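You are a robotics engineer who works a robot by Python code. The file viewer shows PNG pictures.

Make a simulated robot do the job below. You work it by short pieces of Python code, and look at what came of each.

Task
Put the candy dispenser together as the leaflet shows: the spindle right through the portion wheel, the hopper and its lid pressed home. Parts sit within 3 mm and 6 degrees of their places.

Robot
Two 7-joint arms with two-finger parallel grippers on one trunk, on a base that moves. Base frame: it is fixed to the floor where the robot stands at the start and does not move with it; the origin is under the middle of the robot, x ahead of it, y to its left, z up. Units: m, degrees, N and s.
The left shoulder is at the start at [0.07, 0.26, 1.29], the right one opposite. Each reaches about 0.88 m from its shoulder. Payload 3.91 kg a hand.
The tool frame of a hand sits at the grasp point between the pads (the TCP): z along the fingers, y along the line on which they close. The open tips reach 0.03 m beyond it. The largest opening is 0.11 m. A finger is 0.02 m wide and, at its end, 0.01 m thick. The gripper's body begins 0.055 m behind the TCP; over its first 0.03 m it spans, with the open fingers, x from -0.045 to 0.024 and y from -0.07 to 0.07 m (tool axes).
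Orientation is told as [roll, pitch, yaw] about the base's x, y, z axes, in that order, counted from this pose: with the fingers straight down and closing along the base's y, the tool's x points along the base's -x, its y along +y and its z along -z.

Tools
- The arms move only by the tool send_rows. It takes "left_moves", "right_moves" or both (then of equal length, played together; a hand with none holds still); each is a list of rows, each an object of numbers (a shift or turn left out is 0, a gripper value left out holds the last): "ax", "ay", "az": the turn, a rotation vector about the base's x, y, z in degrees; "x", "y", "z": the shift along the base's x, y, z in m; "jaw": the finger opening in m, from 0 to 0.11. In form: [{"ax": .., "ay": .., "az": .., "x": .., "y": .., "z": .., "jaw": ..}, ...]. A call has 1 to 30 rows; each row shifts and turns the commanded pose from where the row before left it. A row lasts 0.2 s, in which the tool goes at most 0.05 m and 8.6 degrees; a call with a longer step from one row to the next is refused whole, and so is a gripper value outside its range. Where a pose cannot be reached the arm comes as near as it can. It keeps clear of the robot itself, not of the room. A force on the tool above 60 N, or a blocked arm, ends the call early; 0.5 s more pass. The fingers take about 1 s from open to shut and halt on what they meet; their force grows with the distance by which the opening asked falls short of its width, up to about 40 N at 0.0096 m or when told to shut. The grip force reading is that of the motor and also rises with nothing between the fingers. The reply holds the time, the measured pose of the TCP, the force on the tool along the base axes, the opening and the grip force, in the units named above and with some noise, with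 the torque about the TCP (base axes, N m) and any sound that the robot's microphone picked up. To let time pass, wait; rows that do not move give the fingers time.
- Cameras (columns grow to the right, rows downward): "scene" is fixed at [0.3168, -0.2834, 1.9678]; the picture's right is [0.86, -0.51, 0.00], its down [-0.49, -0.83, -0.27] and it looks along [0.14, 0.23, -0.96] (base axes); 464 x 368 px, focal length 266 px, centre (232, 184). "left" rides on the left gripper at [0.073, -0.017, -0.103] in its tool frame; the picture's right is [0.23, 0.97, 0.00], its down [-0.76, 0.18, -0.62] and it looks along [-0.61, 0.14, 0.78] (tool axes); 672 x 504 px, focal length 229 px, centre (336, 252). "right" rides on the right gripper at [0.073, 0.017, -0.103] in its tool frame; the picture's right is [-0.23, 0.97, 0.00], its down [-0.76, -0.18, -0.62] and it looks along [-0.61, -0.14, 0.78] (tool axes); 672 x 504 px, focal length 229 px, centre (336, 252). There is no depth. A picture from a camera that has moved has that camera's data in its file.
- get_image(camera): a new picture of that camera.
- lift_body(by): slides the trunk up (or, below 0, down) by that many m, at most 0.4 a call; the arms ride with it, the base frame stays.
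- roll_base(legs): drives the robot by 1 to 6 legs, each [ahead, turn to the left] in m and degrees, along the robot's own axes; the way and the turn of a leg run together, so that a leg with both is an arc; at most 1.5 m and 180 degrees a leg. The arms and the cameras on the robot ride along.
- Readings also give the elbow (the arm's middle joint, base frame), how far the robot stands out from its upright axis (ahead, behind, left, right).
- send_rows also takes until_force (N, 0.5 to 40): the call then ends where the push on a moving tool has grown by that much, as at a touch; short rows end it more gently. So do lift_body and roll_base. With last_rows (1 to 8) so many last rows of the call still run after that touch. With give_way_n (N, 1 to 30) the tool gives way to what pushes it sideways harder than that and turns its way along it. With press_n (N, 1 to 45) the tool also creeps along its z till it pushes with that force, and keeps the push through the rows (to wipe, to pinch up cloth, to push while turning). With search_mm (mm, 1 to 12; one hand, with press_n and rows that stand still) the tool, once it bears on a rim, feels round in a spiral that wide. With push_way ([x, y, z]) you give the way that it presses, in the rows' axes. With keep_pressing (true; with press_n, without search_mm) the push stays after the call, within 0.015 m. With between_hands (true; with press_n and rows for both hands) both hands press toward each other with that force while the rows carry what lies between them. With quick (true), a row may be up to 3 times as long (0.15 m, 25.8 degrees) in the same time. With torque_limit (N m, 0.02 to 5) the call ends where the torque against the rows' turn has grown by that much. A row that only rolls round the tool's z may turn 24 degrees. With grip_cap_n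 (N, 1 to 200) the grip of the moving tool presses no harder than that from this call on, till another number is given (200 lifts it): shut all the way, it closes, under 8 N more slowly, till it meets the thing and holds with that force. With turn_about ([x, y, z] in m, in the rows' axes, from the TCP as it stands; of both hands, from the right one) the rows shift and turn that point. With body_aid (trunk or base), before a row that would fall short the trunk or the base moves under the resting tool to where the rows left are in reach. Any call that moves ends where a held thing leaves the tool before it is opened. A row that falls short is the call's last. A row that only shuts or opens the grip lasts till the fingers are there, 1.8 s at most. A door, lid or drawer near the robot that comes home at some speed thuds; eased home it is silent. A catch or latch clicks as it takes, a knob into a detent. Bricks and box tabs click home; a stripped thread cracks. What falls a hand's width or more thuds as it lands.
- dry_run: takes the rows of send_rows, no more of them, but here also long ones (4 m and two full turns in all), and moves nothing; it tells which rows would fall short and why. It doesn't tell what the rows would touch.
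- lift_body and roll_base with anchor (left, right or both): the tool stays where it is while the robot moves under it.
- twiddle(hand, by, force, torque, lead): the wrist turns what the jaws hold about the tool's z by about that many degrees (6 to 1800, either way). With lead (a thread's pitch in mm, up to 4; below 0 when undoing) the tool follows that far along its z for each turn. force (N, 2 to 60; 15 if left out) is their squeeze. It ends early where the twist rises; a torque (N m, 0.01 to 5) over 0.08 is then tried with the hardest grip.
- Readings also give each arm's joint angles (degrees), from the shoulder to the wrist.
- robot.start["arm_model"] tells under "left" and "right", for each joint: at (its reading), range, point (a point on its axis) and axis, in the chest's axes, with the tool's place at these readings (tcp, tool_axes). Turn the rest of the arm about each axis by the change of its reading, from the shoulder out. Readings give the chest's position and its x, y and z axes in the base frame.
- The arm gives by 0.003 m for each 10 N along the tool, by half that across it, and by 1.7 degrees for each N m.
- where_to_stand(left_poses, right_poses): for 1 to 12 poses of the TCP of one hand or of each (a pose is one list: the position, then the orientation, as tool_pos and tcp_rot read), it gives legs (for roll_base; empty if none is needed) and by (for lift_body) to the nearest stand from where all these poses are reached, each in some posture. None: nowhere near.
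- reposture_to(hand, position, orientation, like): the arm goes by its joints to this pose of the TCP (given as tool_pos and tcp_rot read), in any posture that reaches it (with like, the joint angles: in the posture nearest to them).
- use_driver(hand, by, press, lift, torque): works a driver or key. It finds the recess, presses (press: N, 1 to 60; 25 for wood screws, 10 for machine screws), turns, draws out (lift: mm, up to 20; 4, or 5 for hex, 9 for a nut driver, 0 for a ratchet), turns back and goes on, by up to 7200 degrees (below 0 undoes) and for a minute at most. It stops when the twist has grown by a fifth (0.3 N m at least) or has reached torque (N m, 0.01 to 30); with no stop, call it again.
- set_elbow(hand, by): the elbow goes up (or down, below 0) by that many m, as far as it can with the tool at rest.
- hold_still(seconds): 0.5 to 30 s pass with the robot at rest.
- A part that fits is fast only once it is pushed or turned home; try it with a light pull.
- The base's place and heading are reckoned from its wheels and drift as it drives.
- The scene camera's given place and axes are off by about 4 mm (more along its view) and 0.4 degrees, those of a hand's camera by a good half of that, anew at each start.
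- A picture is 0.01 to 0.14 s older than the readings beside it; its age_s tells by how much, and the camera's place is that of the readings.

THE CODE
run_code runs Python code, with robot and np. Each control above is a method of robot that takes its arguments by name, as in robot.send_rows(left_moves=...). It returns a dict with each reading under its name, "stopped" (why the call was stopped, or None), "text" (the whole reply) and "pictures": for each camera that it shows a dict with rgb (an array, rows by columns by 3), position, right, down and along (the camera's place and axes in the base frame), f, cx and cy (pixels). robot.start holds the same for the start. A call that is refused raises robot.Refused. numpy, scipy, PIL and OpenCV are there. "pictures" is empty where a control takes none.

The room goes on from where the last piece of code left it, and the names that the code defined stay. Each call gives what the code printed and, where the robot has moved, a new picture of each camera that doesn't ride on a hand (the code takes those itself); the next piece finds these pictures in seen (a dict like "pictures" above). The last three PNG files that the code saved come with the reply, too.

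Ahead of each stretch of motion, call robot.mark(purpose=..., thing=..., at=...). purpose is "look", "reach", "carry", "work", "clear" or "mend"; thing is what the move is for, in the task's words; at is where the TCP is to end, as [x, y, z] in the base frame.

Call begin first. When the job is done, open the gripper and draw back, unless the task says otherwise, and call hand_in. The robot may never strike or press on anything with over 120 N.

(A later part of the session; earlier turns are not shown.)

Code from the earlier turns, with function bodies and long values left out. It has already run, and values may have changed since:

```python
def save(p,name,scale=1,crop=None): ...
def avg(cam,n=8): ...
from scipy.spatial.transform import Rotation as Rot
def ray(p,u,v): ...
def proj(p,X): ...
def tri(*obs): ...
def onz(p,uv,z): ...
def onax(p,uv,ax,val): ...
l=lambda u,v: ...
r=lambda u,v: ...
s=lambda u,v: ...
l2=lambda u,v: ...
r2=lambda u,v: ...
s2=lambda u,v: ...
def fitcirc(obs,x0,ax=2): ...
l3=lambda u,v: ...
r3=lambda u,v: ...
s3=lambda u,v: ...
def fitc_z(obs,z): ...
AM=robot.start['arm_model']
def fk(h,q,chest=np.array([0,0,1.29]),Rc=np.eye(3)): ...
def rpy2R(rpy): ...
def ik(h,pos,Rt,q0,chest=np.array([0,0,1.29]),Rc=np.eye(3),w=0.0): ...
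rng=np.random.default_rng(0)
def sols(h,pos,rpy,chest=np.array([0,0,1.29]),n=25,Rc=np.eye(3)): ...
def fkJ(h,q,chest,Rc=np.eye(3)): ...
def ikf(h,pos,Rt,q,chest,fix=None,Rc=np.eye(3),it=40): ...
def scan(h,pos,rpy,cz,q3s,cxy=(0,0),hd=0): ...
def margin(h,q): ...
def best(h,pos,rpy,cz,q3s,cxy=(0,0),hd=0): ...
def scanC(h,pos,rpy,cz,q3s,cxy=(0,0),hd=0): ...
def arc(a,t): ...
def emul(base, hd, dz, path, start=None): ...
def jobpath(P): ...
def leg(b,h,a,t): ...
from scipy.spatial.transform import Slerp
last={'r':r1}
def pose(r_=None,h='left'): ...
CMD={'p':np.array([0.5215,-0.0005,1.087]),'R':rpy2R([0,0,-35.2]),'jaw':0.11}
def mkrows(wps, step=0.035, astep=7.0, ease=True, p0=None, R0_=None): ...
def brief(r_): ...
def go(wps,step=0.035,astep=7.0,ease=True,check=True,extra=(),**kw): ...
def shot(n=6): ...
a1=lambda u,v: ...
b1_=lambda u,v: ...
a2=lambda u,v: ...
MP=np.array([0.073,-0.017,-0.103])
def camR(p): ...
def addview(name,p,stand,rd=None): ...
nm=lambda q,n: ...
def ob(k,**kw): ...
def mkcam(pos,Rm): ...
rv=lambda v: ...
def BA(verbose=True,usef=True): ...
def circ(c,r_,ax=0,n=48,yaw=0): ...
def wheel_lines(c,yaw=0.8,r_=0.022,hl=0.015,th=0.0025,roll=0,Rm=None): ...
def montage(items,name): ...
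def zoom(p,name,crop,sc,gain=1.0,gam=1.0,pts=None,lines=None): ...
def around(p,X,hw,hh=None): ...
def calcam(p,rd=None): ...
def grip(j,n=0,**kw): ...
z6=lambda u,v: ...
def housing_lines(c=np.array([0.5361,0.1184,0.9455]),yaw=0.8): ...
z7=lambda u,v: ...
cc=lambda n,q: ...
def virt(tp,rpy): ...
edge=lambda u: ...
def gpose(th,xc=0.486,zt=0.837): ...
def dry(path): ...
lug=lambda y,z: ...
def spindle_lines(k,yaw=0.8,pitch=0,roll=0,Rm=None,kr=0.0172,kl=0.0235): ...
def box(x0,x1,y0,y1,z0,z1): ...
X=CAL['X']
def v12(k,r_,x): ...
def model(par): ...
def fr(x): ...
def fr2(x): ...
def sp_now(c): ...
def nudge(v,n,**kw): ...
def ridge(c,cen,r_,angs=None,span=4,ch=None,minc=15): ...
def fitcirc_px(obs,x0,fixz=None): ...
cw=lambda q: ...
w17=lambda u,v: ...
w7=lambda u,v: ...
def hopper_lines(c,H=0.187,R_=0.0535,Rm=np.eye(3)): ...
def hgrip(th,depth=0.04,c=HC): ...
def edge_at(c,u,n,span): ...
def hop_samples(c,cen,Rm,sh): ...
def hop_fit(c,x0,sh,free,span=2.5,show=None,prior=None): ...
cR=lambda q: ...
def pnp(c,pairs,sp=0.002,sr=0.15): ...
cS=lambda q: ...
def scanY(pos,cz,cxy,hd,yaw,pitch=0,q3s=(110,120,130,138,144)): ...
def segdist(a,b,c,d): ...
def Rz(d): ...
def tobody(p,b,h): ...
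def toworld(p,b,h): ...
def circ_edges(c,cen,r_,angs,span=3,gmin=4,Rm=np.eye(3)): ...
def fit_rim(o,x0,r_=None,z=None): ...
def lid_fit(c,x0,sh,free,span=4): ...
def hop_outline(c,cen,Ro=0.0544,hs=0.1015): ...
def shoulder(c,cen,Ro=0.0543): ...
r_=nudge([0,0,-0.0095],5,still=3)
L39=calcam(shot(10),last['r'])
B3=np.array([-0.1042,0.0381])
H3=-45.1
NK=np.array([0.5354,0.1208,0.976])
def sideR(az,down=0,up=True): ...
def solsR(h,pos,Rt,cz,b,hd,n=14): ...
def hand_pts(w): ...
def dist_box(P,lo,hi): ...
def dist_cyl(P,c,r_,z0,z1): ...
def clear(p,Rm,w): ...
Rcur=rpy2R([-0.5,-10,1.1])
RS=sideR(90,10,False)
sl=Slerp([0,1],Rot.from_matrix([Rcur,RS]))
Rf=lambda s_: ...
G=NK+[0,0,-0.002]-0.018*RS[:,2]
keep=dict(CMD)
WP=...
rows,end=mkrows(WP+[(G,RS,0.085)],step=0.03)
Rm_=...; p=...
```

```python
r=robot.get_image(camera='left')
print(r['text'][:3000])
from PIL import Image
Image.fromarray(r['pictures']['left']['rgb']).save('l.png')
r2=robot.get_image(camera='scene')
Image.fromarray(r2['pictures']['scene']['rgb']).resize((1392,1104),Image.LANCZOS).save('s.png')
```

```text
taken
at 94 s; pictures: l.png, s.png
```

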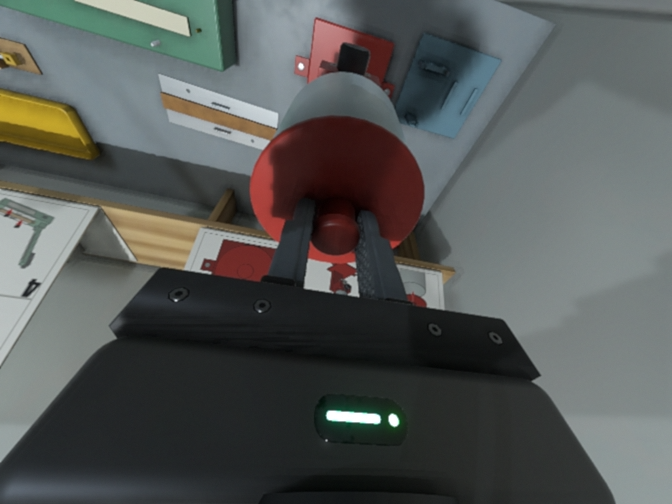

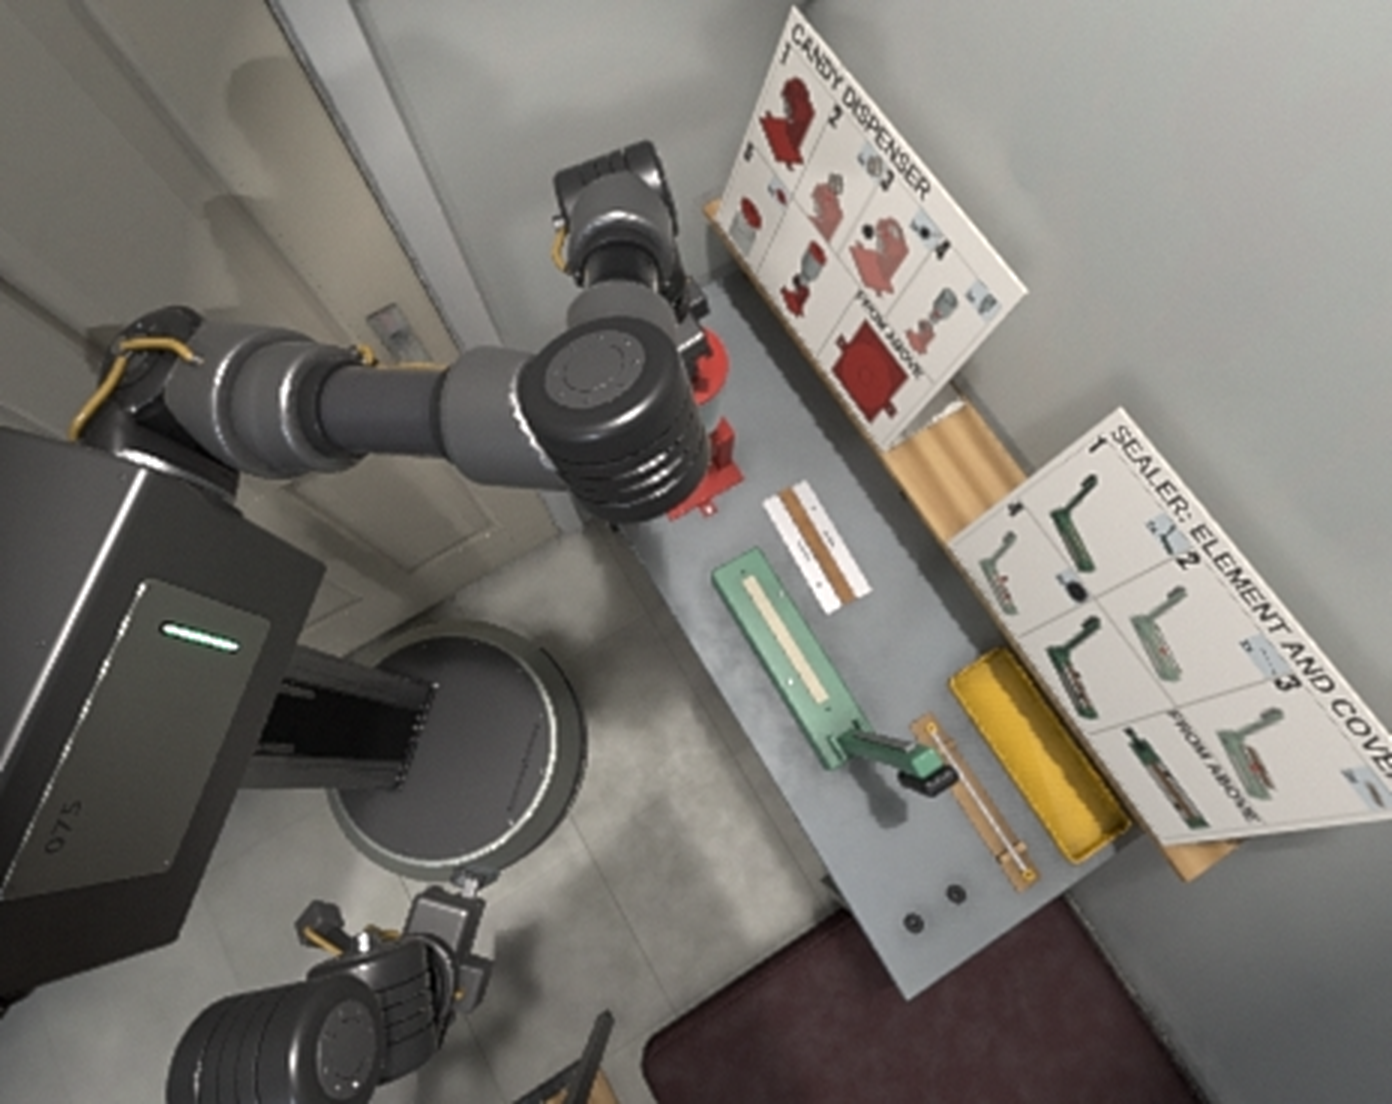

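```python
robot.mark(purpose='clear',thing='lid',at=[0.533,0.1205,1.1737])
r=robot.send_rows(left_moves=[dict(z=0.008),dict(z=0.0070),{},dict(jaw=0.06)]);last['r']=r;brief(r)
p,Rm=pose(r);CMD.update(p=p.copy(),R=Rm.copy(),jaw=0.06)
im=robot.get_image(camera='left')['pictures']['left']['rgb']
Image.fromarray(im).resize((1344,1008),Image.LANCZOS).save('l.png')
```

```text
stopped: None | t 95.6 pos [0.5326, 0.1222, 1.1741] rot [-1.0, -9.9, 1.1] F [-0.5, -0.9, 2.7] T [0.06, -0.01, -0.02] w 0.0598 gf 0.1
   q [109.6, -2.7, 102.5, 123.8, 67.9, 0.2, -164.7] elbow [0.3906, -0.0744, 1.5136] chest [-0.1066, 0.0381, 1.3905]
   >> left joints allow a turn about the tool's z of: [0.0, -340.0]
at 96 s; pictures: scene, l.png
```

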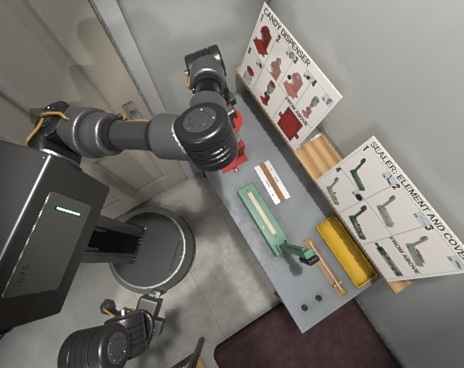

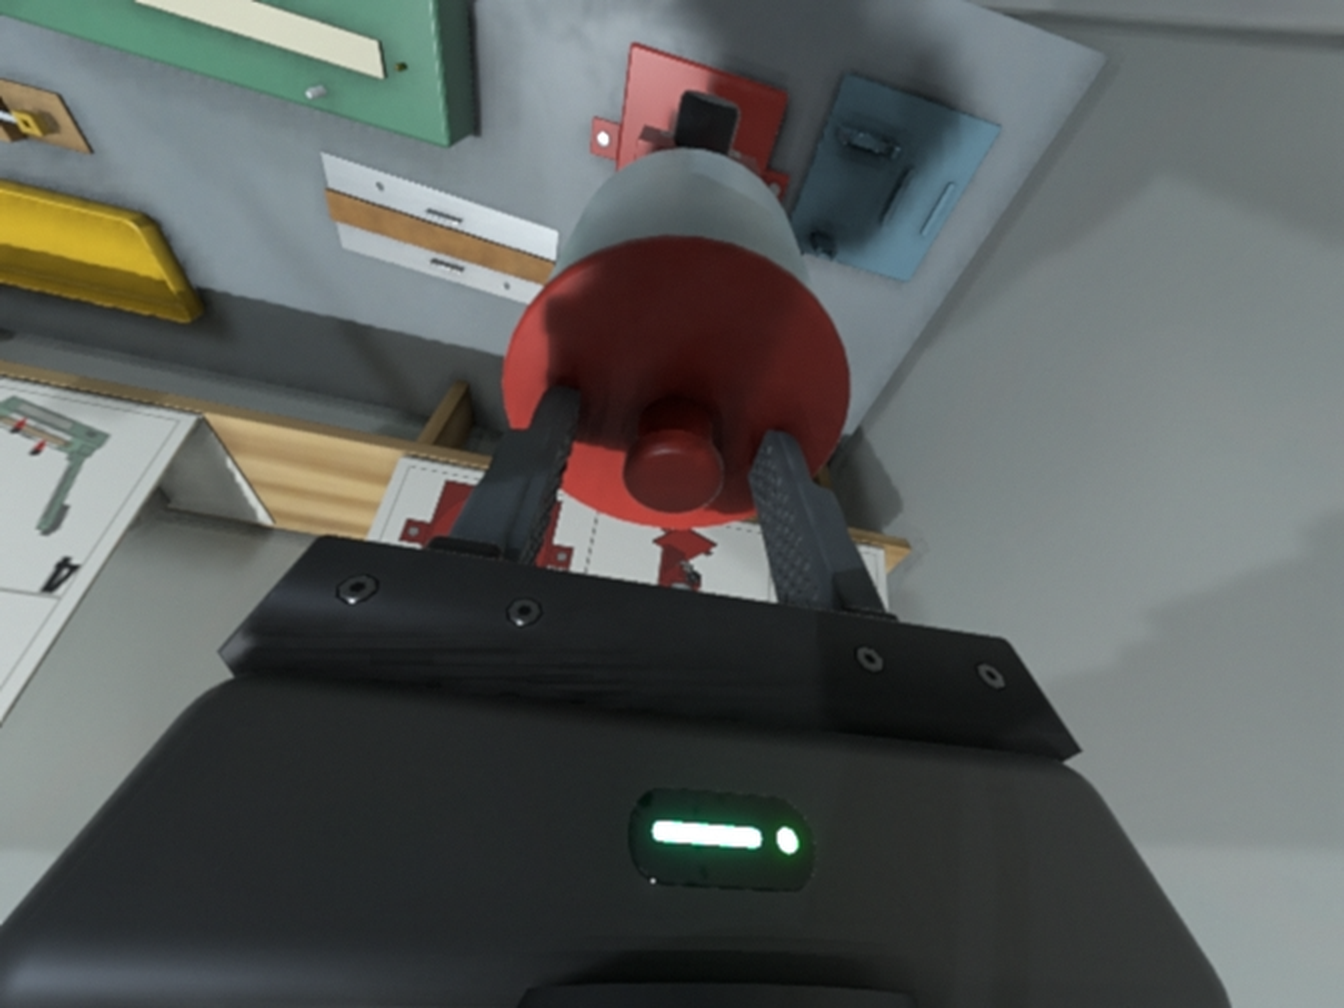

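```python
import time,itertools
Rcur=CMD['R'].copy();pc=CMD['p'].copy()
def rows_long(wps):
    p=CMD['p'];Rt=CMD['R'];rows=[]
    for pos,Rb in wps:
        v=Rot.from_matrix(Rb@Rt.T).as_rotvec(degrees=True);d=np.array(pos)-p
        rows.append({k:float(x) for k,x in dict(x=d[0],y=d[1],z=d[2],ax=v[0],ay=v[1],az=v[2]).items()});p=np.array(pos);Rt=Rb
    return rows
for az,dn in [(90,10),(75,10),(60,10),(45,10),(30,10),(75,15),(60,15)]:
    RS=sideR(az,dn,False);G=np.array([0.5354,0.1208,0.974])-0.018*RS[:,2]
    Rf=lambda s:Slerp([0,1],Rot.from_matrix([Rcur,RS]))(s).as_matrix()
    u=-np.array([np.cos(np.radians(az)),np.sin(np.radians(az)),0]);A=np.array([0.5354,0.1208,0])
    W=[(np.array([0.531,0.120,1.208]),Rcur),(A+0.10*u+[0,0,1.20],Rf(0.15)),(A+0.125*u+[0,0,1.08],Rf(0.55)),(G-0.075*RS[:,2],RS),(G,RS)]
    t=robot.dry_run(left_moves=rows_long(W))['text']
    print(az,dn,round(np.degrees(Rot.from_matrix(RS@Rcur.T).magnitude())),clear(G,RS,0.085).round(3),t[:600]);print()
```

```text
90 10 109 [0.008 0.12  0.006 0.026 0.119] left hand would fall short: row 3, 4 (row 3: joint 2, 3 at its end (1 is at the shoulder); short by 0.031 m and 11.0 degrees; another posture of the arm reaches the last pose; with body_aid the robot looks for a place from which the rows are in reach)

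75 10 99 [0.008 0.12  0.006 0.026 0.123] left hand would fall short: row 3, 4, 5 (row 3: the arm would meet the robot's body; short by 0.086 m and 28.0 degrees; another posture of the arm reaches the last pose; with body_aid the robot looks for a place from which the rows are in reach)

60 10 90 [0.008 0.12  0.006 0.026 0.162] left hand would fall short: row 3, 4, 5 (row 3: the arm would meet the robot's body; short by 0.097 m and 28.0 degrees; another posture of the arm reaches the last pose; with body_aid the robot looks for a place from which the rows are in reach)

45 10 82 [0.008 0.12  0.006 0.038 0.236] left hand would fall short: row 3, 4, 5 (row 3: the arm would meet the robot's body; short by 0.088 m and 23.0 degrees; another posture of the arm reaches the last pose; with body_aid the robot looks for a place from which the rows are in reach)

30 10 75 [0.008 0.12  0.006 0.075 0.316] left hand would fall short: row 2, 3, 4, 5 (row 2: joint 4 at its end (1 is at the shoulder); short by 0.006 m and 1.0 degrees; another posture of the arm reaches the last pose; with body_aid the robot looks for a place from which the rows are in reach)

75 15 96 [0.002 0.113 0.005 0.041 0.127] left hand would fall short: row 3, 4, 5 (row 3: the arm would meet the robot's body; short by 0.084 m and 26.0 degrees; another posture of the arm reaches the last pose; with body_aid the robot looks for a place from which the rows are in reach)

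60 15 86 [0.002 0.113 0.005 0.041 0.165] left hand would fall short: row 3, 4, 5 (row 3: the arm would meet the robot's body; short by 0.097 m and 27.0 degrees; another posture of the arm reaches the last pose; with body_aid the robot looks for a place from which the rows are in reach)
at 96 s; pictures: scene
```

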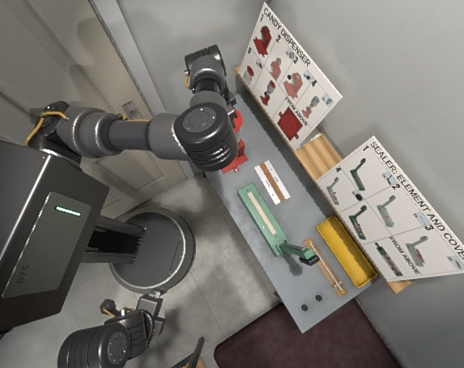

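```python
print(np.array(AM['left']['range']))
chest=np.array(last['r']['chest position']);Rc=Rz(H3);q0=np.array(last['r']['left_joint angles'])
P_,T_,pts_,J_=fkJ('left',q0,chest,Rc);print(P_,np.array(pts_).round(3))
def body(p): return Rc.T@(np.array(p)-chest)
print('elbow body',body(last['r']['left_elbow']).round(3))
for az,dn in [(100,10),(90,10),(75,10),(60,10),(45,10),(20,10),(0,10)]:
    RS=sideR(az,dn,False)
    for back in (0.093,0.018):
        G=np.array([0.5354,0.1208,0.974])-back*RS[:,2]
        S=solsR('left',G,RS,chest[2],chest[:2],H3,n=30)
        print(az,back,len(S))
        S=sorted(S,key=lambda s:s[1][2])
        for m,q,pts in S[::max(1,len(S)//4)]:
            print('    m',round(m),q.round(0),'elb',np.array(pts[3]).round(2),'body',body(pts[3]).round(2),'wr',np.array(pts[5]).round(2))
```

```text
[[ -66.  170.]
 [ -23.  147.]
 [-147.  147.]
 [   2.  144.]
 [ -84.   84.]
 [-115.  115.]
 [-172.  172.]]
[0.5331 0.1223 1.1739] [[ 0.076  0.121  1.391]
 [ 0.127  0.172  1.391]
 [ 0.199  0.093  1.429]
 [ 0.39  -0.074  1.512]
 [ 0.487  0.126  1.437]
 [ 0.5    0.125  1.361]
 [ 0.51   0.124  1.307]]
elbow body [0.431 0.273 0.123]
100 0.093 9
    m 0 [ 56.  -1. 117.  19. -43. 115. -87.] elb [ 0.36 -0.03  1.17] body [ 0.38  0.28 -0.22] wr [ 0.58 -0.15  1.02]
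    m 13 [ 69.  -2. 134.  36.  17. 100. -26.] elb [ 0.38 -0.07  1.24] body [ 0.42  0.27 -0.16] wr [ 0.58 -0.15  1.02]
    m 13 [ 69.  -2. 134.  36.  19. 100. -25.] elb [ 0.38 -0.07  1.24] body [ 0.42  0.27 -0.15] wr [ 0.58 -0.15  1.02]
    m 8 [ 68.   3. 139.  29.  34. 106.  -9.] elb [ 0.4  -0.04  1.23] body [ 0.41  0.3  -0.16] wr [ 0.58 -0.15  1.02]
    m 7 [ 68.   3. 140.  28.  35. 106.  -8.] elb [ 0.4  -0.04  1.23] body [ 0.41  0.3  -0.16] wr [ 0.58 -0.15  1.02]
100 0.018 10
    m 0 [  50.    1.  111.   25.  -72.  115. -116.] elb [ 0.35 -0.    1.14] body [ 0.35  0.29 -0.25] wr [ 0.57 -0.08  1.01]
    m 21 [ 68.  -1. 126.  46.  48.  86.  -2.] elb [ 0.39 -0.06  1.23] body [ 0.42  0.28 -0.16] wr [ 0.57 -0.08  1.01]
    m 20 [ 68.   2. 127.  43.  55.  89.   6.] elb [ 0.39 -0.05  1.23] body [ 0.41  0.3  -0.16] wr [ 0.57 -0.08  1.01]
    m 15 [ 67.   6. 132.  36.  63.  95.  16.] elb [ 0.41 -0.02  1.23] body [ 0.41  0.32 -0.16] wr [ 0.57 -0.08  1.01]
    m 10 [ 68.  -6. 137.  54. -23.  83. -61.] elb [ 0.36 -0.08  1.23] body [ 0.41  0.24 -0.16] wr [ 0.57 -0.08  1.01]
90 0.093 14
    m 0 [  51.   -6.  104.   24.  -70.  115. -115.] elb [ 0.32 -0.04  1.15] body [ 0.36  0.25 -0.24] wr [ 0.54 -0.16  1.02]
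    m 11 [ 70. -12. 123.  51.  28.  85. -21.] elb [ 0.33 -0.11  1.24] body [ 0.42  0.21 -0.15] wr [ 0.54 -0.16  1.02]
    m 18 [ 69.  -5. 125.  39.  56.  93.   6.] elb [ 0.37 -0.08  1.24] body [ 0.42  0.25 -0.15] wr [ 0.54 -0.16  1.02]
    m 20 [ 69.  -3. 127.  37.  59.  95.  10.] elb [ 0.37 -0.07  1.24] body [ 0.42  0.26 -0.15] wr [ 0.54 -0.16  1.02]
    m 9 [ 67. -14. 132.  51. -28.  85. -67.] elb [ 0.31 -0.12  1.23] body [ 0.41  0.19 -0.16] wr [ 0.54 -0.16  1.02]
90 0.018 13
    m 8 [ 62.  -5. 104.  43.  76.  71.  18.] elb [ 0.36 -0.06  1.21] body [ 0.4   0.26 -0.18] wr [ 0.54 -0.08  1.01]
    m 2 [ 62.  -2. 106.  38.  82.  74.  25.] elb [ 0.37 -0.05  1.21] body [ 0.4   0.28 -0.18] wr [ 0.54 -0.08  1.01]
    m 11 [ 65. -12. 112.  60.  40.  71. -15.] elb [ 0.33 -0.1   1.22] body [ 0.41  0.21 -0.17] wr [ 0.54 -0.08  1.01]
    m 11 [ 69. -12. 134.  64. -15.  71. -55.] elb [ 0.33 -0.11  1.24] body [ 0.41  0.2  -0.15] wr [ 0.54 -0.08  1.01]
    m 3 [ 68.  -9. 144.  59. -45.  71. -77.] elb [ 0.34 -0.1   1.23] body [ 0.41  0.22 -0.16] wr [ 0.54 -0.08  1.01]
75 0.093 8
    m 0 [ 53. -20.  72.  51.  84.  51.  14.] elb [ 0.27 -0.11  1.18] body [ 0.37  0.16 -0.21] wr [ 0.46 -0.15  1.02]
    m 0 [ 53. -20.  72.  51.  84.  51.  14.] elb [ 0.27 -0.11  1.18] body [ 0.37  0.16 -0.21] wr [ 0.46 -0.15  1.02]
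    m 0 [ 53. -20.  72.  51.  84.  51.  14.] elb [ 0.27 -0.11  1.18] body [ 0.37  0.16 -0.21] wr [ 0.46 -0.15  1.02]
    m 1 [ 71. -22. 142.  69. -41.  63. -73.] elb [ 0.27 -0.15  1.25] body [ 0.4   0.14 -0.14] wr [ 0.46 -0.15  1.02]
75 0.018 10
    m 0 [ 42. -16.  55.  59.  84.  33.   6.] elb [ 0.26 -0.07  1.13] body [ 0.33  0.18 -0.26] wr [ 0.48 -0.08  1.01]
    m 0 [ 42. -16.  55.  59.  84.  33.   6.] elb [ 0.26 -0.07  1.13] body [ 0.33  0.18 -0.26] wr [ 0.48 -0.08  1.01]
    m 5 [ 43. -17.  60.  62.  79.  37.   3.] elb [ 0.25 -0.08  1.13] body [ 0.33  0.17 -0.26] wr [ 0.48 -0.08  1.01]
    m 4 [ 45. -19.  66.  64.  74.  40.  -0.] elb [ 0.25 -0.08  1.14] body [ 0.34  0.17 -0.25] wr [ 0.48 -0.08  1.01]
    m 1 [ 66. -22. 124.  77.  -6.  55. -49.] elb [ 0.27 -0.14  1.23] body [ 0.39  0.14 -0.16] wr [ 0.48 -0.08  1.01]
60 0.093 0
60 0.018 12
    m 0 [ 24. -15.  27.  76.  84.  13.  -4.] elb [ 0.19 -0.01  1.06] body [ 0.24  0.17 -0.33] wr [ 0.43 -0.06  1.01]
    m 0 [ 24. -15.  27.  76.  84.  13.  -4.] elb [ 0.19 -0.01  1.06] body [ 0.24  0.17 -0.33] wr [ 0.43 -0.06  1.01]
    m 1 [ 24. -16.  28.  76.  83.  14.  -4.] elb [ 0.19 -0.01  1.07] body [ 0.24  0.17 -0.33] wr [ 0.43 -0.06  1.01]
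    m 2 [ 27. -21.  41.  79.  71.  22.  -9.] elb [ 0.17 -0.04  1.08] body [ 0.26  0.14 -0.31] wr [ 0.43 -0.06  1.01]
45 0.093 5
    m 0 [ 10. -19.   7.  92.  84.   9. -11.] elb [0.11 0.02 1.04] body [ 0.16  0.14 -0.35] wr [ 0.34 -0.08  1.02]
    m 0 [ 10. -19.   7.  92.  84.   9. -11.] elb [0.11 0.02 1.04] body [ 0.16  0.14 -0.35] wr [ 0.34 -0.08  1.02]
    m 0 [ 10. -19.   7.  92.  84.   9. -11.] elb [0.11 0.02 1.04] body [ 0.16  0.14 -0.35] wr [ 0.34 -0.08  1.02]
    m 0 [ 10. -19.   8.  92.  84.   9. -11.] elb [0.11 0.02 1.04] body [ 0.16  0.14 -0.35] wr [ 0.34 -0.08  1.02]
    m 0 [ 10. -23.  14.  93.  77.  13. -13.] elb [0.09 0.01 1.05] body [ 0.16  0.12 -0.34] wr [ 0.34 -0.08  1.02]
45 0.018 9
    m 0 [10. -9.  8. 88. 84. -1. -8.] elb [0.15 0.07 1.03] body [ 0.16  0.21 -0.36] wr [ 0.39 -0.02  1.01]
    m 0 [10. -9.  8. 88. 84. -1. -8.] elb [0.15 0.07 1.03] body [ 0.16  0.21 -0.36] wr [ 0.39 -0.02  1.01]
    m 2 [ 10. -10.   9.  89.  82.   0.  -8.] elb [0.15 0.06 1.03] body [ 0.16  0.2  -0.36] wr [ 0.39 -0.02  1.01]
    m 4 [ 10. -11.  12.  89.  80.   2.  -9.] elb [0.15 0.06 1.03] body [ 0.16  0.19 -0.36] wr [ 0.39 -0.02  1.01]
    m 8 [ 11. -15.  18.  90.  74.   5. -11.] elb [0.13 0.04 1.03] body [ 0.17  0.17 -0.36] wr [ 0.39 -0.02  1.01]
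20 0.093 11
    m 0 [-12.   1. -17. 112.  84.  -9. -11.] elb [0.09 0.2  1.01] body [ 0.02  0.26 -0.38] wr [0.27 0.03 1.02]
    m 0 [-12.   1. -17. 112.  84.  -9. -11.] elb [0.09 0.2  1.01] body [ 0.02  0.26 -0.38] wr [0.27 0.03 1.02]
    m 0 [-12.   1. -17. 112.  84.  -9. -11.] elb [0.09 0.2  1.01] body [ 0.02  0.26 -0.38] wr [0.27 0.03 1.02]
    m 0 [-12.   1. -17. 112.  84.  -9. -11.] elb [0.09 0.2  1.01] body [ 0.02  0.26 -0.38] wr [0.27 0.03 1.02]
    m 5 [-12.  -2. -13. 112.  79.  -7. -11.] elb [0.07 0.19 1.02] body [ 0.02  0.24 -0.38] wr [0.27 0.03 1.02]
    m 0 [-13. -23.  12. 115.  48.  -0. -17.] elb [-0.01  0.11  1.04] body [ 0.02  0.12 -0.35] wr [0.27 0.03 1.02]
20 0.018 6
    m 0 [ -7.  12. -17. 103.  84. -19.  -2.] elb [0.16 0.23 1.02] body [ 0.05  0.33 -0.37] wr [0.34 0.05 1.01]
    m 0 [ -7.  12. -17. 103.  84. -19.  -2.] elb [0.16 0.23 1.02] body [ 0.05  0.33 -0.37] wr [0.34 0.05 1.01]
    m 0 [ -7.  12. -17. 103.  84. -19.  -2.] elb [0.16 0.23 1.02] body [ 0.05  0.33 -0.37] wr [0.34 0.05 1.01]
    m 0 [ -7.  12. -17. 103.  84. -19.  -2.] elb [0.16 0.23 1.02] body [ 0.05  0.33 -0.37] wr [0.34 0.05 1.01]
    m 2 [ -7.  10. -14. 103.  82. -18.  -2.] elb [0.16 0.23 1.02] body [ 0.05  0.32 -0.37] wr [0.34 0.05 1.01]
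    m 0 [ -2. -23.  32. 108.  32.  -4. -17.] elb [0.04 0.07 1.03] body [ 0.08  0.13 -0.36] wr [0.34 0.05 1.01]
0 0.093 12
    m 0 [-22.  25. -33. 119.  84. -17.   4.] elb [0.15 0.35 1.06] body [-0.04  0.41 -0.33] wr [0.26 0.12 1.02]
    m 0 [-22.  25. -33. 119.  84. -17.   4.] elb [0.15 0.35 1.06] body [-0.04  0.41 -0.33] wr [0.26 0.12 1.02]
    m 20 [-28.  13. -15. 120.  64. -14.   2.] elb [0.08 0.33 1.05] body [-0.08  0.33 -0.34] wr [0.26 0.12 1.02]
    m 23 [-29.   4.  -5. 121.  52. -12.  -0.] elb [0.03 0.3  1.05] body [-0.09  0.29 -0.34] wr [0.26 0.12 1.02]
0 0.018 15
    m 0 [-13.  35. -37. 108.  84. -27.  16.] elb [0.24 0.35 1.07] body [ 0.02  0.46 -0.32] wr [0.33 0.12 1.01]
    m 0 [-13.  35. -37. 108.  84. -27.  16.] elb [0.24 0.35 1.07] body [ 0.02  0.46 -0.32] wr [0.33 0.12 1.01]
    m 12 [-18.  28. -24. 110.  72. -23.  13.] elb [0.19 0.34 1.06] body [-0.01  0.42 -0.33] wr [0.33 0.12 1.01]
    m 26 [-21.  17.  -9. 111.  58. -19.   9.] elb [0.13 0.32 1.04] body [-0.03  0.37 -0.35] wr [0.33 0.12 1.01]
    m 19 [-19.  -4.  17. 113.  28. -14.   0.] elb [0.05 0.23 1.02] body [-0.03  0.24 -0.37] wr [0.33 0.12 1.01]
at 96 s; pictures: none, as the robot has not moved
```

```python
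def tiltR(taz,tilt,yaw):
    # fingers down, turned by yaw about z, then tipped by tilt so that the fingers point toward azimuth taz
    ax=np.array([np.sin(np.radians(taz)),-np.cos(np.radians(taz)),0])
    return Rot.from_rotvec(ax*np.radians(tilt)).as_matrix()@rpy2R([0,0,yaw])
print(np.abs(tiltR(90,80,90)-sideR(90,10,False)).max())
def pathclear(W,n=10):
    out=[];p=CMD['p'];Rt=CMD['R'];j=CMD['jaw']
    for pos,Rb,jb in W:
        sl=Slerp([0,1],Rot.from_matrix([Rt,Rb]));jb=j if jb is None else jb
        out.append(np.min([clear(p+(pos-p)*s,sl(s).as_matrix(),j+(jb-j)*s) for s in np.linspace(0.1,1,n)],0));p,Rt,j=pos,Rb,jb
    return np.array(out)
A=np.array([0.5354,0.1208,0])
cands={}
for az in (90,95,100):
  for t2,y2,t3,y3,ta in [(10,45,45,80,0),(15,50,50,85,15),(5,55,35,90,0)]:
    RS=sideR(az,10,False);G=A+[0,0,0.974]-0.018*RS[:,2]
    u=-np.array([np.cos(np.radians(az)),np.sin(np.radians(az)),0])
    W=[(np.array([0.531,0.120,1.208]),Rcur,0.06),(A+0.085*u+[0,0,1.20],tiltR(az+ta,t2,y2),0.07),(A+0.108*u+[0,0,1.09],tiltR(az+ta,t3,y3),0.08),(G-0.075*RS[:,2],RS,0.085),(G,RS,0.085)]
    rows,end=mkrows(W,0.035,7.5)
    t=robot.dry_run(left_moves=rows[:30])['text']
    cands[(az,t2)]=W
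    print(az,t2,len(rows),pathclear(W)[1:].min(0).round(3),t[:230])
```

```text
2.220446049250313e-16
90 10 22 [0.005 0.008 0.006 0.026 0.044] every row is in reach
90 15 23 [0.008 0.01  0.006 0.026 0.044] every row is in reach
90 5 24 [0.008 0.008 0.006 0.026 0.044] every row is in reach
95 10 22 [0.001 0.008 0.006 0.026 0.045] every row is in reach
95 15 23 [0.007 0.009 0.006 0.026 0.045] every row is in reach
95 5 24 [0.008 0.007 0.006 0.026 0.045] every row is in reach
100 10 23 [0.    0.008 0.006 0.026 0.049] every row is in reach
100 15 23 [0.006 0.009 0.006 0.026 0.049] every row is in reach
100 5 24 [0.005 0.007 0.006 0.026 0.049] every row is in reach
at 96 s; pictures: scene
```

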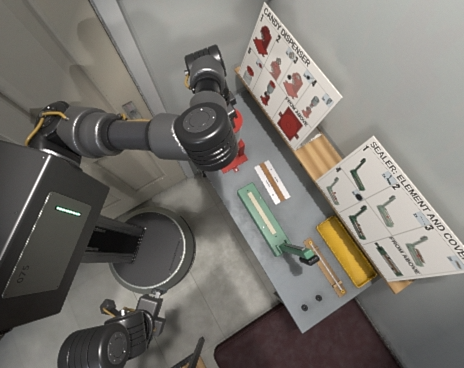

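```python
az=90;RS=sideR(az,10,False);G=A+[0,0,0.974]-0.018*RS[:,2];u=np.array([0,-1.,0])
W=[(np.array([0.531,0.120,1.213]),Rcur,0.06),(A+0.092*u+[0.003,0,1.205],tiltR(az+15,15,50),0.07),(A+0.118*u+[0.004,0,1.09],tiltR(az+15,50,85),0.08),(G-0.07*RS[:,2],RS,0.088)]
print(pathclear(W).round(3))
rows,end=mkrows(W,0.035,7.5);print(len(rows),robot.dry_run(left_moves=rows)['text'])
if pathclear(W)[1:].min()>0.011:
    robot.mark(purpose='mend',thing='hopper (take it by the neck to press it home again)',at=[float(v) for v in G.round(4)])
    r=go(W,0.035,7.5)
    c=calcam(shot(),last['r'])
    Image.fromarray(np.rot90(c['rgb'],2)).resize((1344,1008),Image.LANCZOS).save('l.png')
```

```text
[[0.005 0.015 0.19  0.3   0.384]
 [0.037 0.014 0.222 0.294 0.247]
 [0.016 0.046 0.114 0.181 0.101]
 [0.02  0.101 0.029 0.029 0.045]]
21 every row is in reach
stopped: None | t 100.8 pos [0.5371, 0.035, 0.9896] rot [0.3, -80.1, 89.6] F [-0.4, 0.4, -0.5] T [-0.01, 0.02, 0.01] w 0.088 gf 0.0
   q [69.3, -11.6, 121.8, 50.7, 32.7, 84.6, -17.1] elbow [0.3359, -0.1077, 1.2437] chest [-0.1064, 0.0383, 1.3909]
   >> left joints allow a turn about the tool's z of: [150.0, -230.0]
tool [0.5365 0.0351 0.9899] [  0.5798 -80.0741  89.3926]
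at 101 s; pictures: scene, l.png
```

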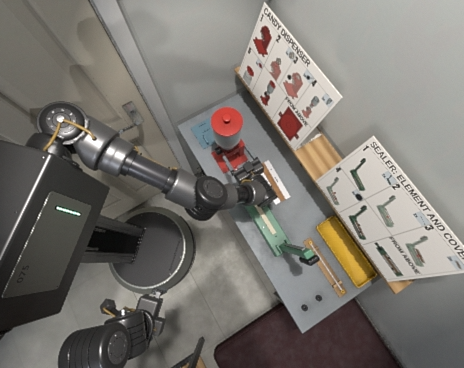

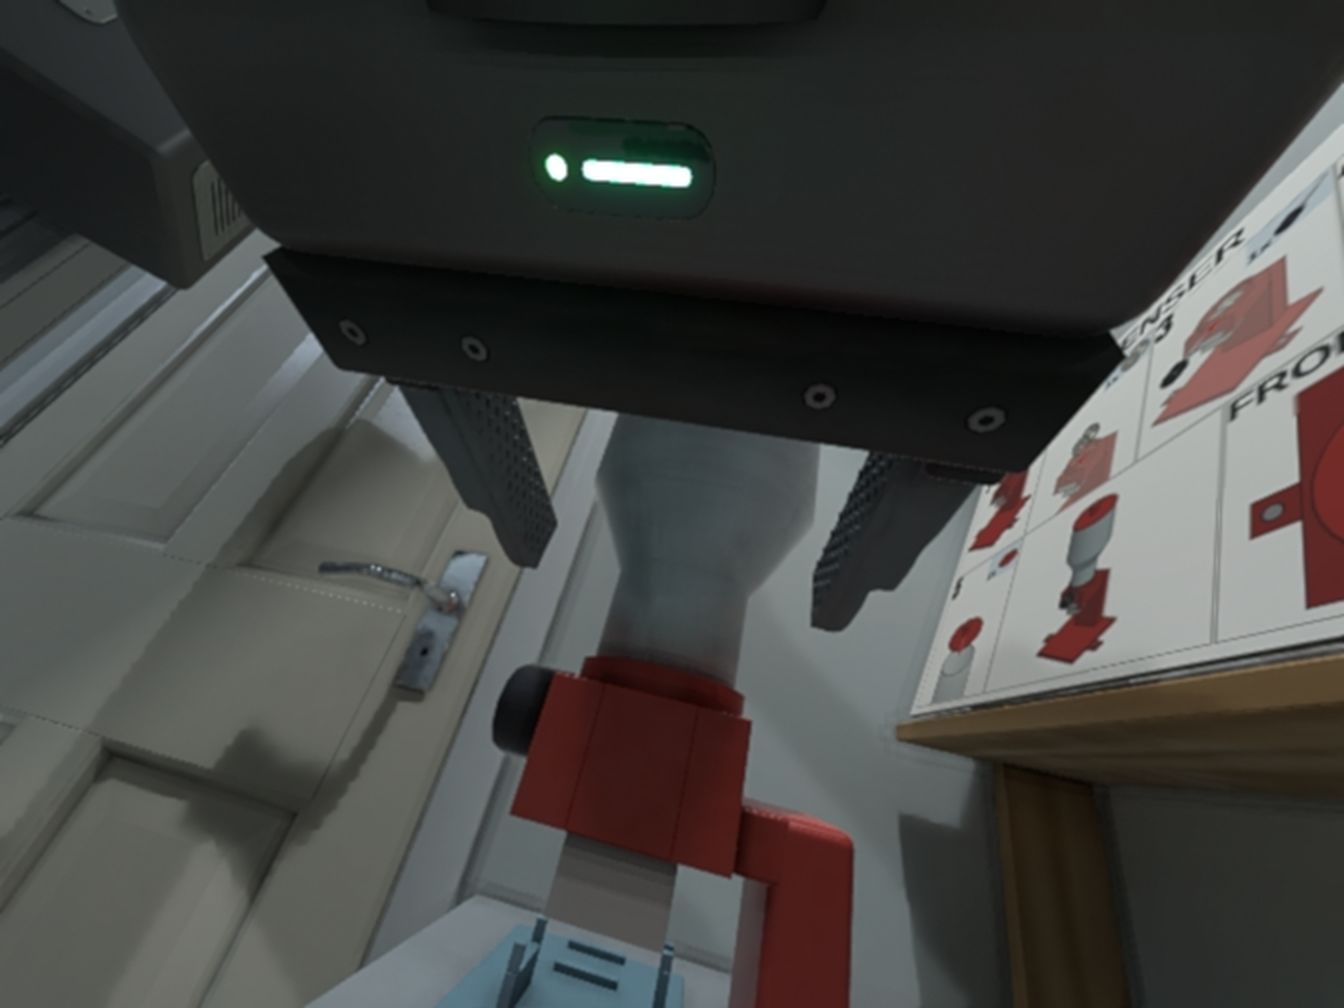

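```python
c=calcam(avg('left',8),last['r'])
dy=np.array([0,0.003,0])
pts=[X[k]+dy for k in ('topFR','topBR','botFR')]+[np.array([0.5697,0.0858,0.9045])]
ln=[circ(A+[0,0,z],r_,2) for z,r_ in [(0.956,0.034),(0.99,0.0293),(1.034,0.054)]]
f1=zoom(c,'a.png',(240,90,460,310),5,gain=1.8,gam=0.8,pts=pts,lines=ln)
f2=zoom(c,'b.png',(240,90,460,310),5,gain=1.8,gam=0.8)
```

```text
tool [0.5365 0.0351 0.9899] [  0.5798 -80.0741  89.3926]
at 101 s; pictures: a.png, b.png
```

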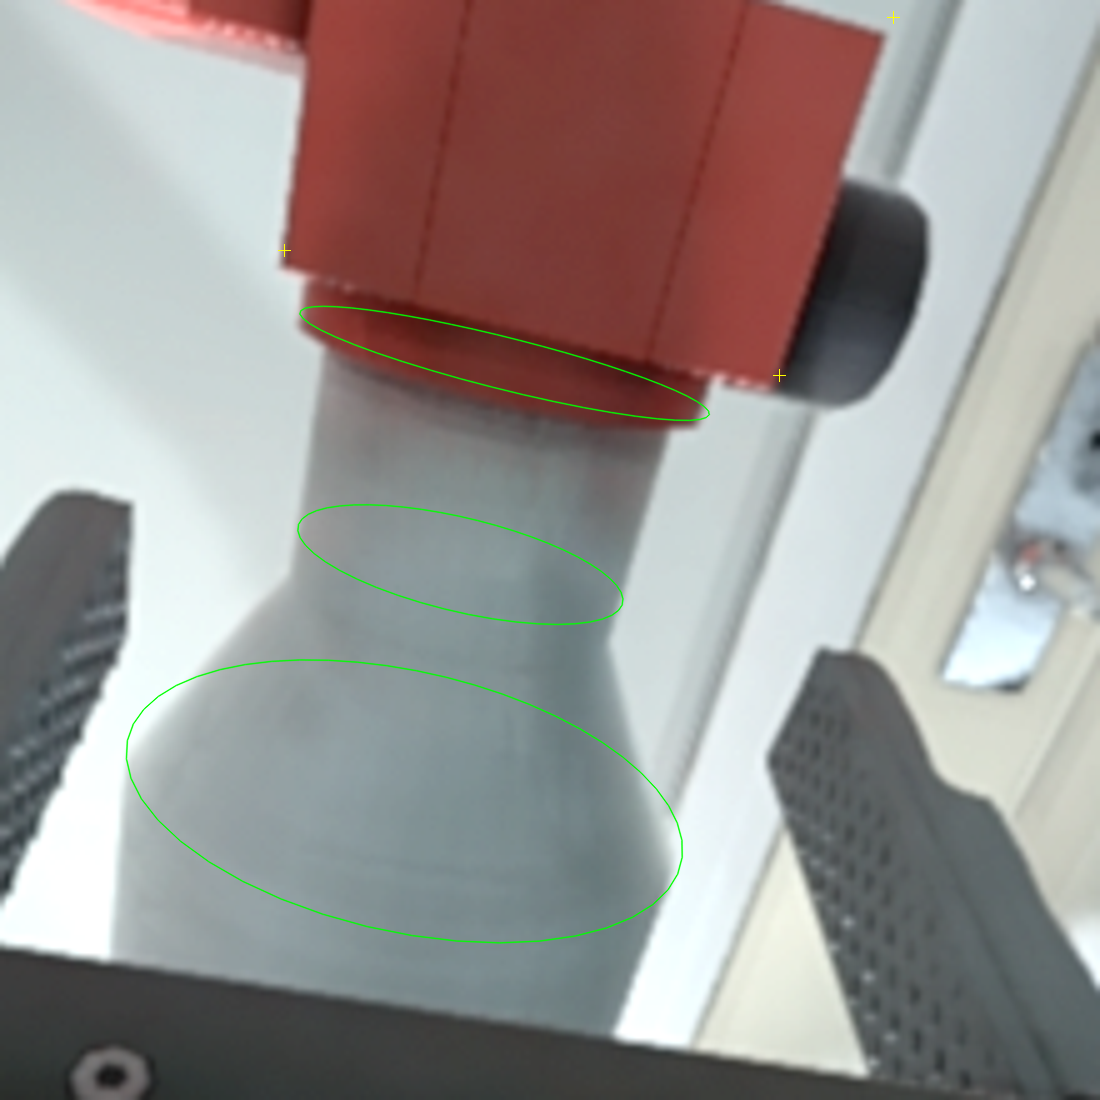

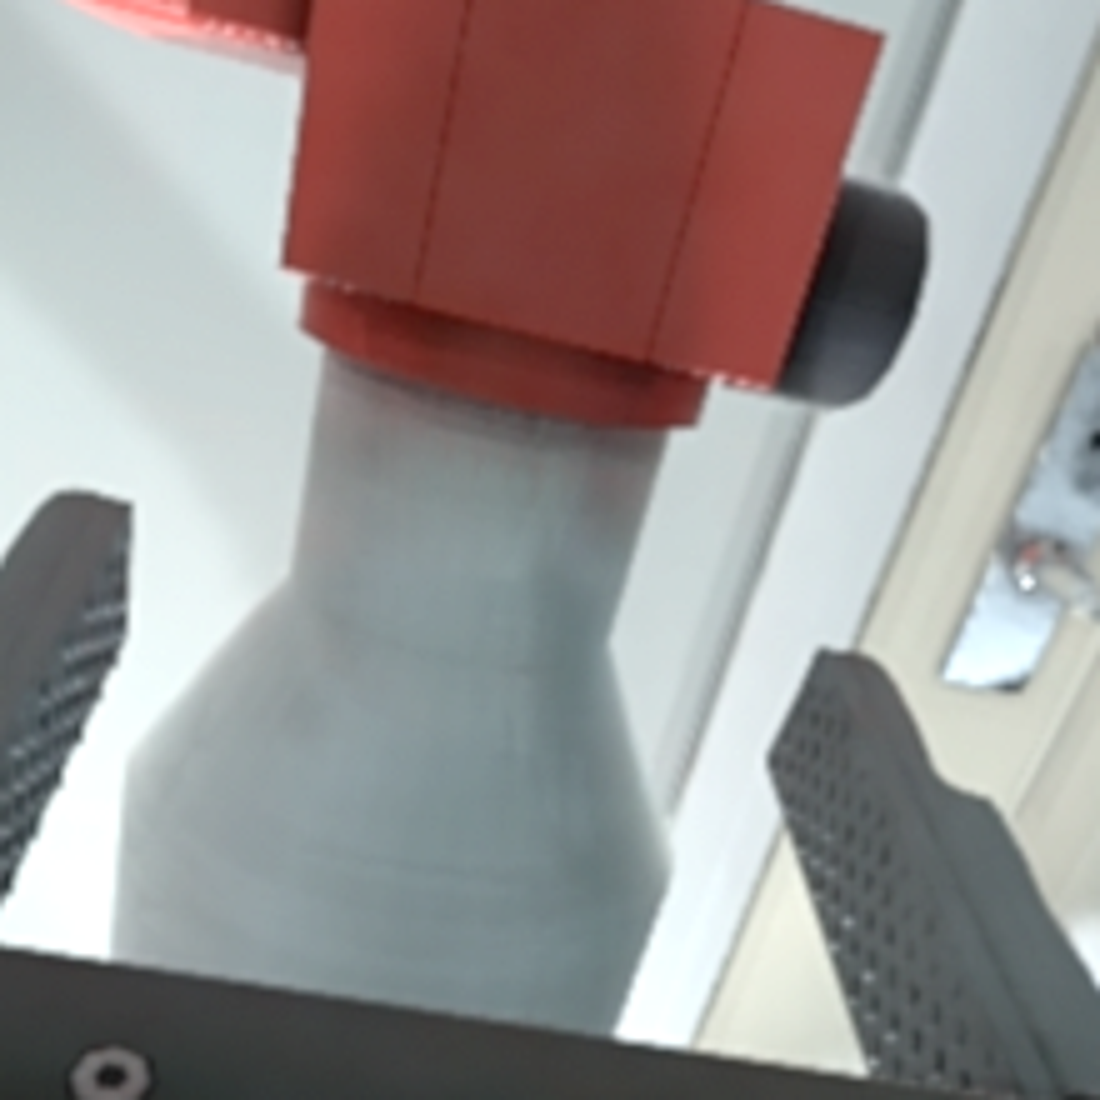

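```python
G=np.array([0.5347,0.1208,0.9775])-0.018*RS[:,2]
print(G,clear(G,RS,0.08).round(3))
r=go([(G,RS,0.078)],0.022,7.5)
c=calcam(avg('left',4),last['r'])
f1=zoom(c,'a.png',(170,20,530,380),3,gain=1.8,gam=0.8,pts=pts,lines=ln)
```

```text
[0.5347 0.1031 0.9806] [0.008 0.116 0.01  0.03  0.119]
stopped: None | t 102.3 pos [0.5346, 0.1026, 0.9795] rot [0.9, -80.0, 89.3] F [-0.3, 0.8, 0.7] T [0.02, -0.02, 0.0] w 0.0783 gf 0.0
   q [65.6, -12.9, 113.4, 61.8, 35.4, 70.9, -18.7] elbow [0.3267, -0.1079, 1.2258] chest [-0.1065, 0.0381, 1.3909]
   >> left joints allow a turn about the tool's z of: [190.0, -260.0]
tool [0.5348 0.1032 0.9798] [  0.9439 -80.0189  89.2621]
at 102 s; pictures: scene, a.png
```

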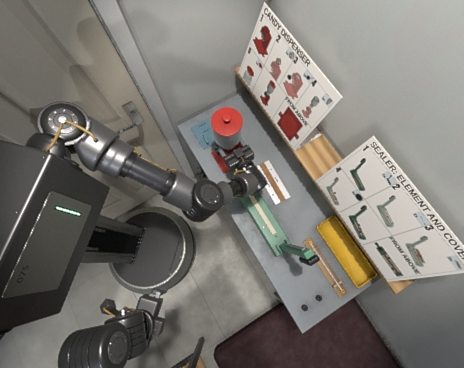

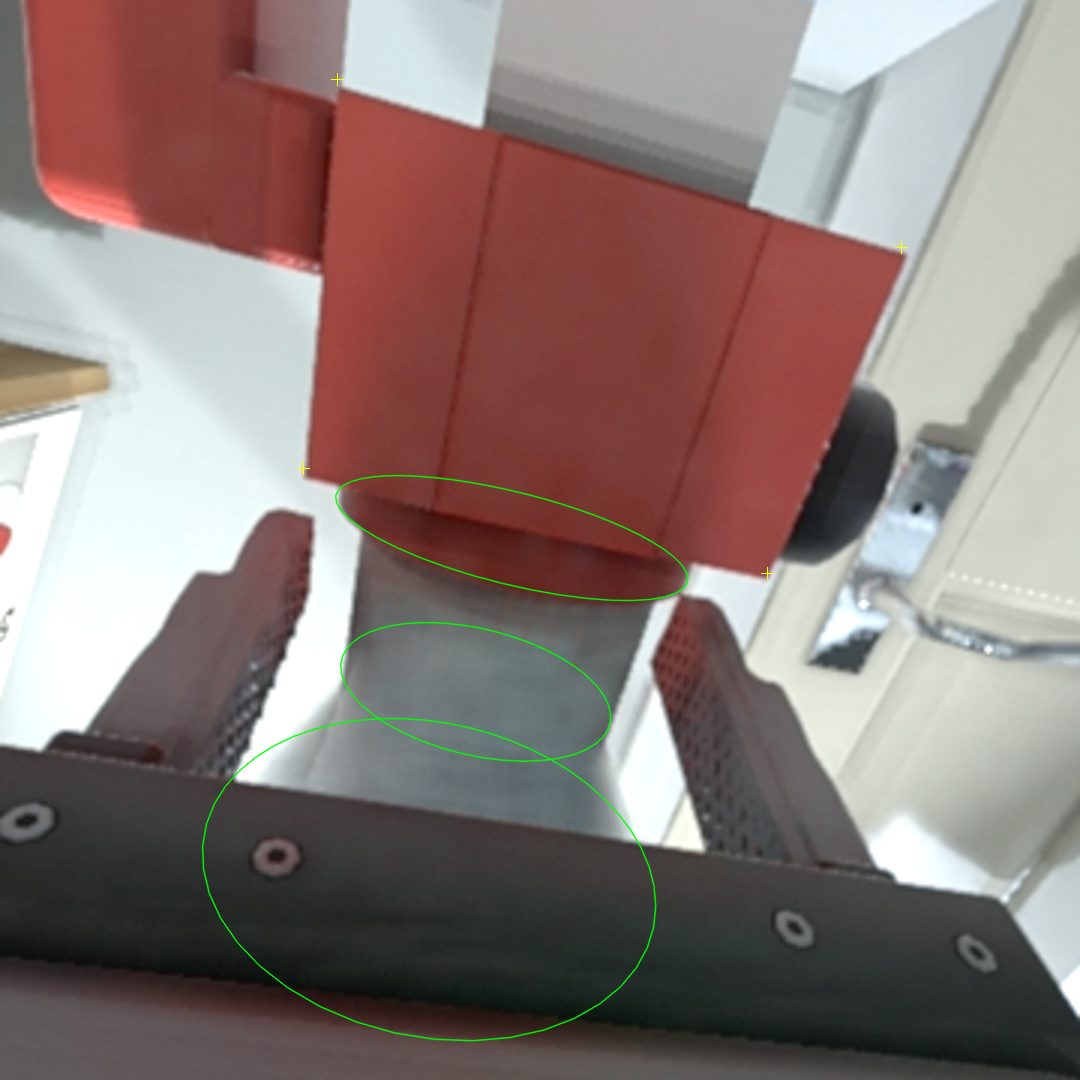

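```python
r=grip(0.0,3,grip_cap_n=30)
```

```text
stopped: None | t 104.1 pos [0.5348, 0.1022, 0.9793] rot [1.5, -80.1, 88.7] F [-1.1, 0.3, 0.1] T [0.07, -0.04, 0.0] w 0.0581 gf 27.2
   q [65.6, -12.8, 113.5, 61.6, 35.5, 71.1, -18.7] elbow [0.3267, -0.1079, 1.2258] chest [-0.1066, 0.0382, 1.3909]
   >> left joints allow a turn about the tool's z of: [190.0, -260.0]
at 104 s; pictures: scene
```

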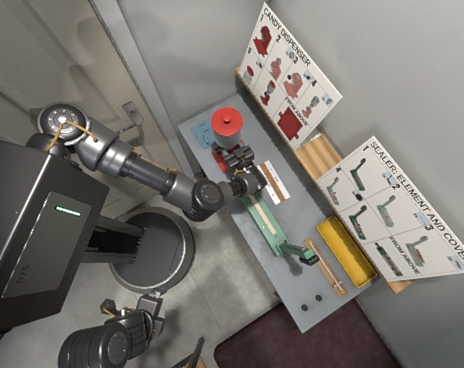

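```python
robot.mark(purpose='mend',thing='hopper pressed home',at=[0.5348,0.1022,0.977])
r=robot.send_rows(left_moves=[{}]*5,press_n=16,push_way=[0,0,-1]);last['r']=r;brief(r)
```

```text
stopped: None | t 105.3 pos [0.5348, 0.1021, 0.9791] rot [0.4, -80.8, 89.8] F [0.6, -0.1, 16.5] T [0.19, 0.08, -0.23] w 0.0581 gf 27.2
   q [65.5, -12.3, 113.9, 60.5, 35.2, 72.2, -18.5] elbow [0.328, -0.103, 1.2244] chest [-0.1083, 0.0377, 1.3923]
   >> left joints allow a turn about the tool's z of: [200.0, -290.0]
   >> heard: snap
at 105 s; pictures: scene
```

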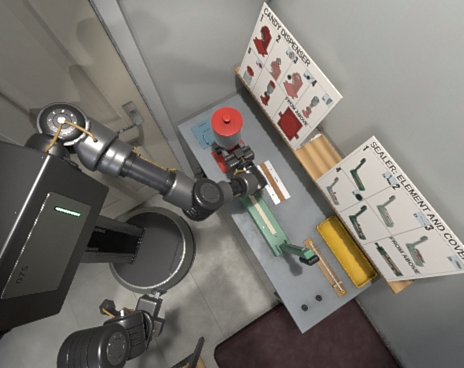

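```python
r=robot.send_rows(left_moves=[{}]*3);last['r']=r;brief(r)
CMD['p'],CMD['R']=pose(r)
Fz=r['left_contact_force'][2]
if Fz<4:
    robot.mark(purpose='work',thing='hopper (light pull to try that it is fast)',at=[0.5348,0.1022,0.980])
    r=nudge([0,0,0.001],1,still=3)
```

```text
stopped: None | t 106.0 pos [0.5348, 0.1021, 0.979] rot [0.2, -80.8, 90.2] F [1.7, 0.4, 14.5] T [0.36, 0.07, 0.33] w 0.0581 gf 26.7
   q [65.4, -12.2, 114.0, 60.4, 35.1, 72.4, -18.4] elbow [0.328, -0.103, 1.2244] chest [-0.1081, 0.0377, 1.3923]
   >> left joints allow a turn about the tool's z of: [200.0, -290.0]
at 106 s; pictures: scene
```

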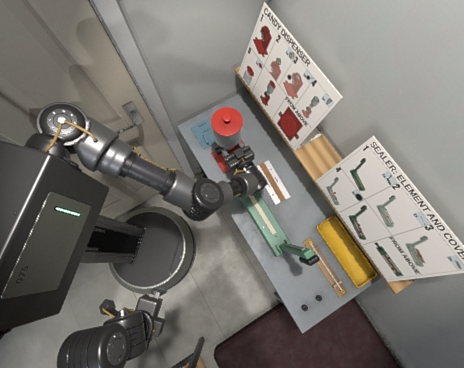

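```python
robot.mark(purpose='work',thing='hopper (ease the push, light pull to try that it is fast)',at=[0.5348,0.1022,0.980])
F0=r['left_contact_force'][2]
r=nudge([0,0,0.002],2,still=3)
F1=r['left_contact_force'][2];k=(F0-F1)/0.002;print('k N/mm',k/1000)
```

```text
stopped: None | t 107.1 pos [0.5348, 0.1021, 0.979] rot [0.2, -80.7, 90.2] F [-1.4, -0.3, 9.0] T [0.1, 0.19, -0.32] w 0.0581 gf 27.3
   q [65.4, -12.2, 114.0, 60.4, 35.1, 72.4, -18.4] elbow [0.328, -0.103, 1.2244] chest [-0.1079, 0.0376, 1.3923]
   >> left joints allow a turn about the tool's z of: [200.0, -260.0]
k N/mm 2.75
at 107 s; pictures: scene
```

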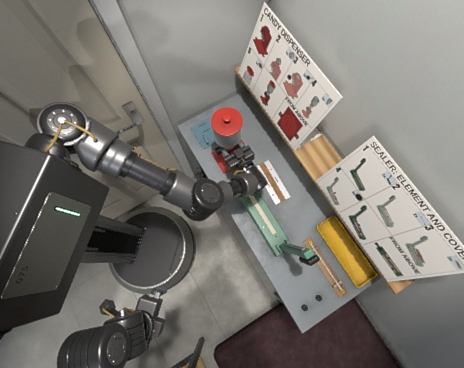

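```python
r=nudge([0,0,0.0044],3,still=3)
```

```text
stopped: None | t 108.4 pos [0.5347, 0.1032, 0.9802] rot [0.2, -80.4, 90.0] F [3.5, 0.0, 0.6] T [-0.04, 0.13, -0.25] w 0.0581 gf 27.3
   q [65.7, -12.8, 113.7, 61.5, 35.4, 71.5, -18.4] elbow [0.325, -0.1066, 1.2262] chest [-0.1052, 0.0381, 1.3917]
   >> left joints allow a turn about the tool's z of: [190.0, -260.0]
at 108 s; pictures: scene
```

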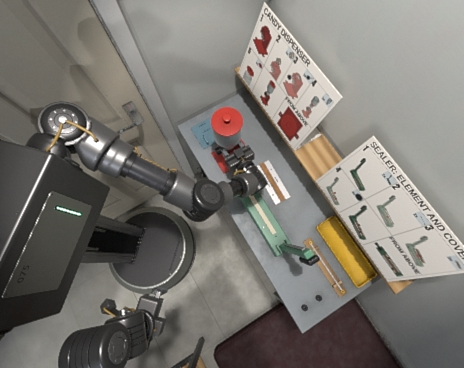

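```python
c_pre=c
c=calcam(avg('left',6),last['r'])
f1=zoom(c,'a.png',(230,150,450,320),5,gain=2.0,gam=0.8)
f1=zoom(c_pre,'b.png',(230,150,450,320),5,gain=2.0,gam=0.8)
```

```text
tool [0.5348 0.1026 0.981 ] [  0.1703 -80.3693  90.099 ]
at 108 s; pictures: a.png, b.png
```

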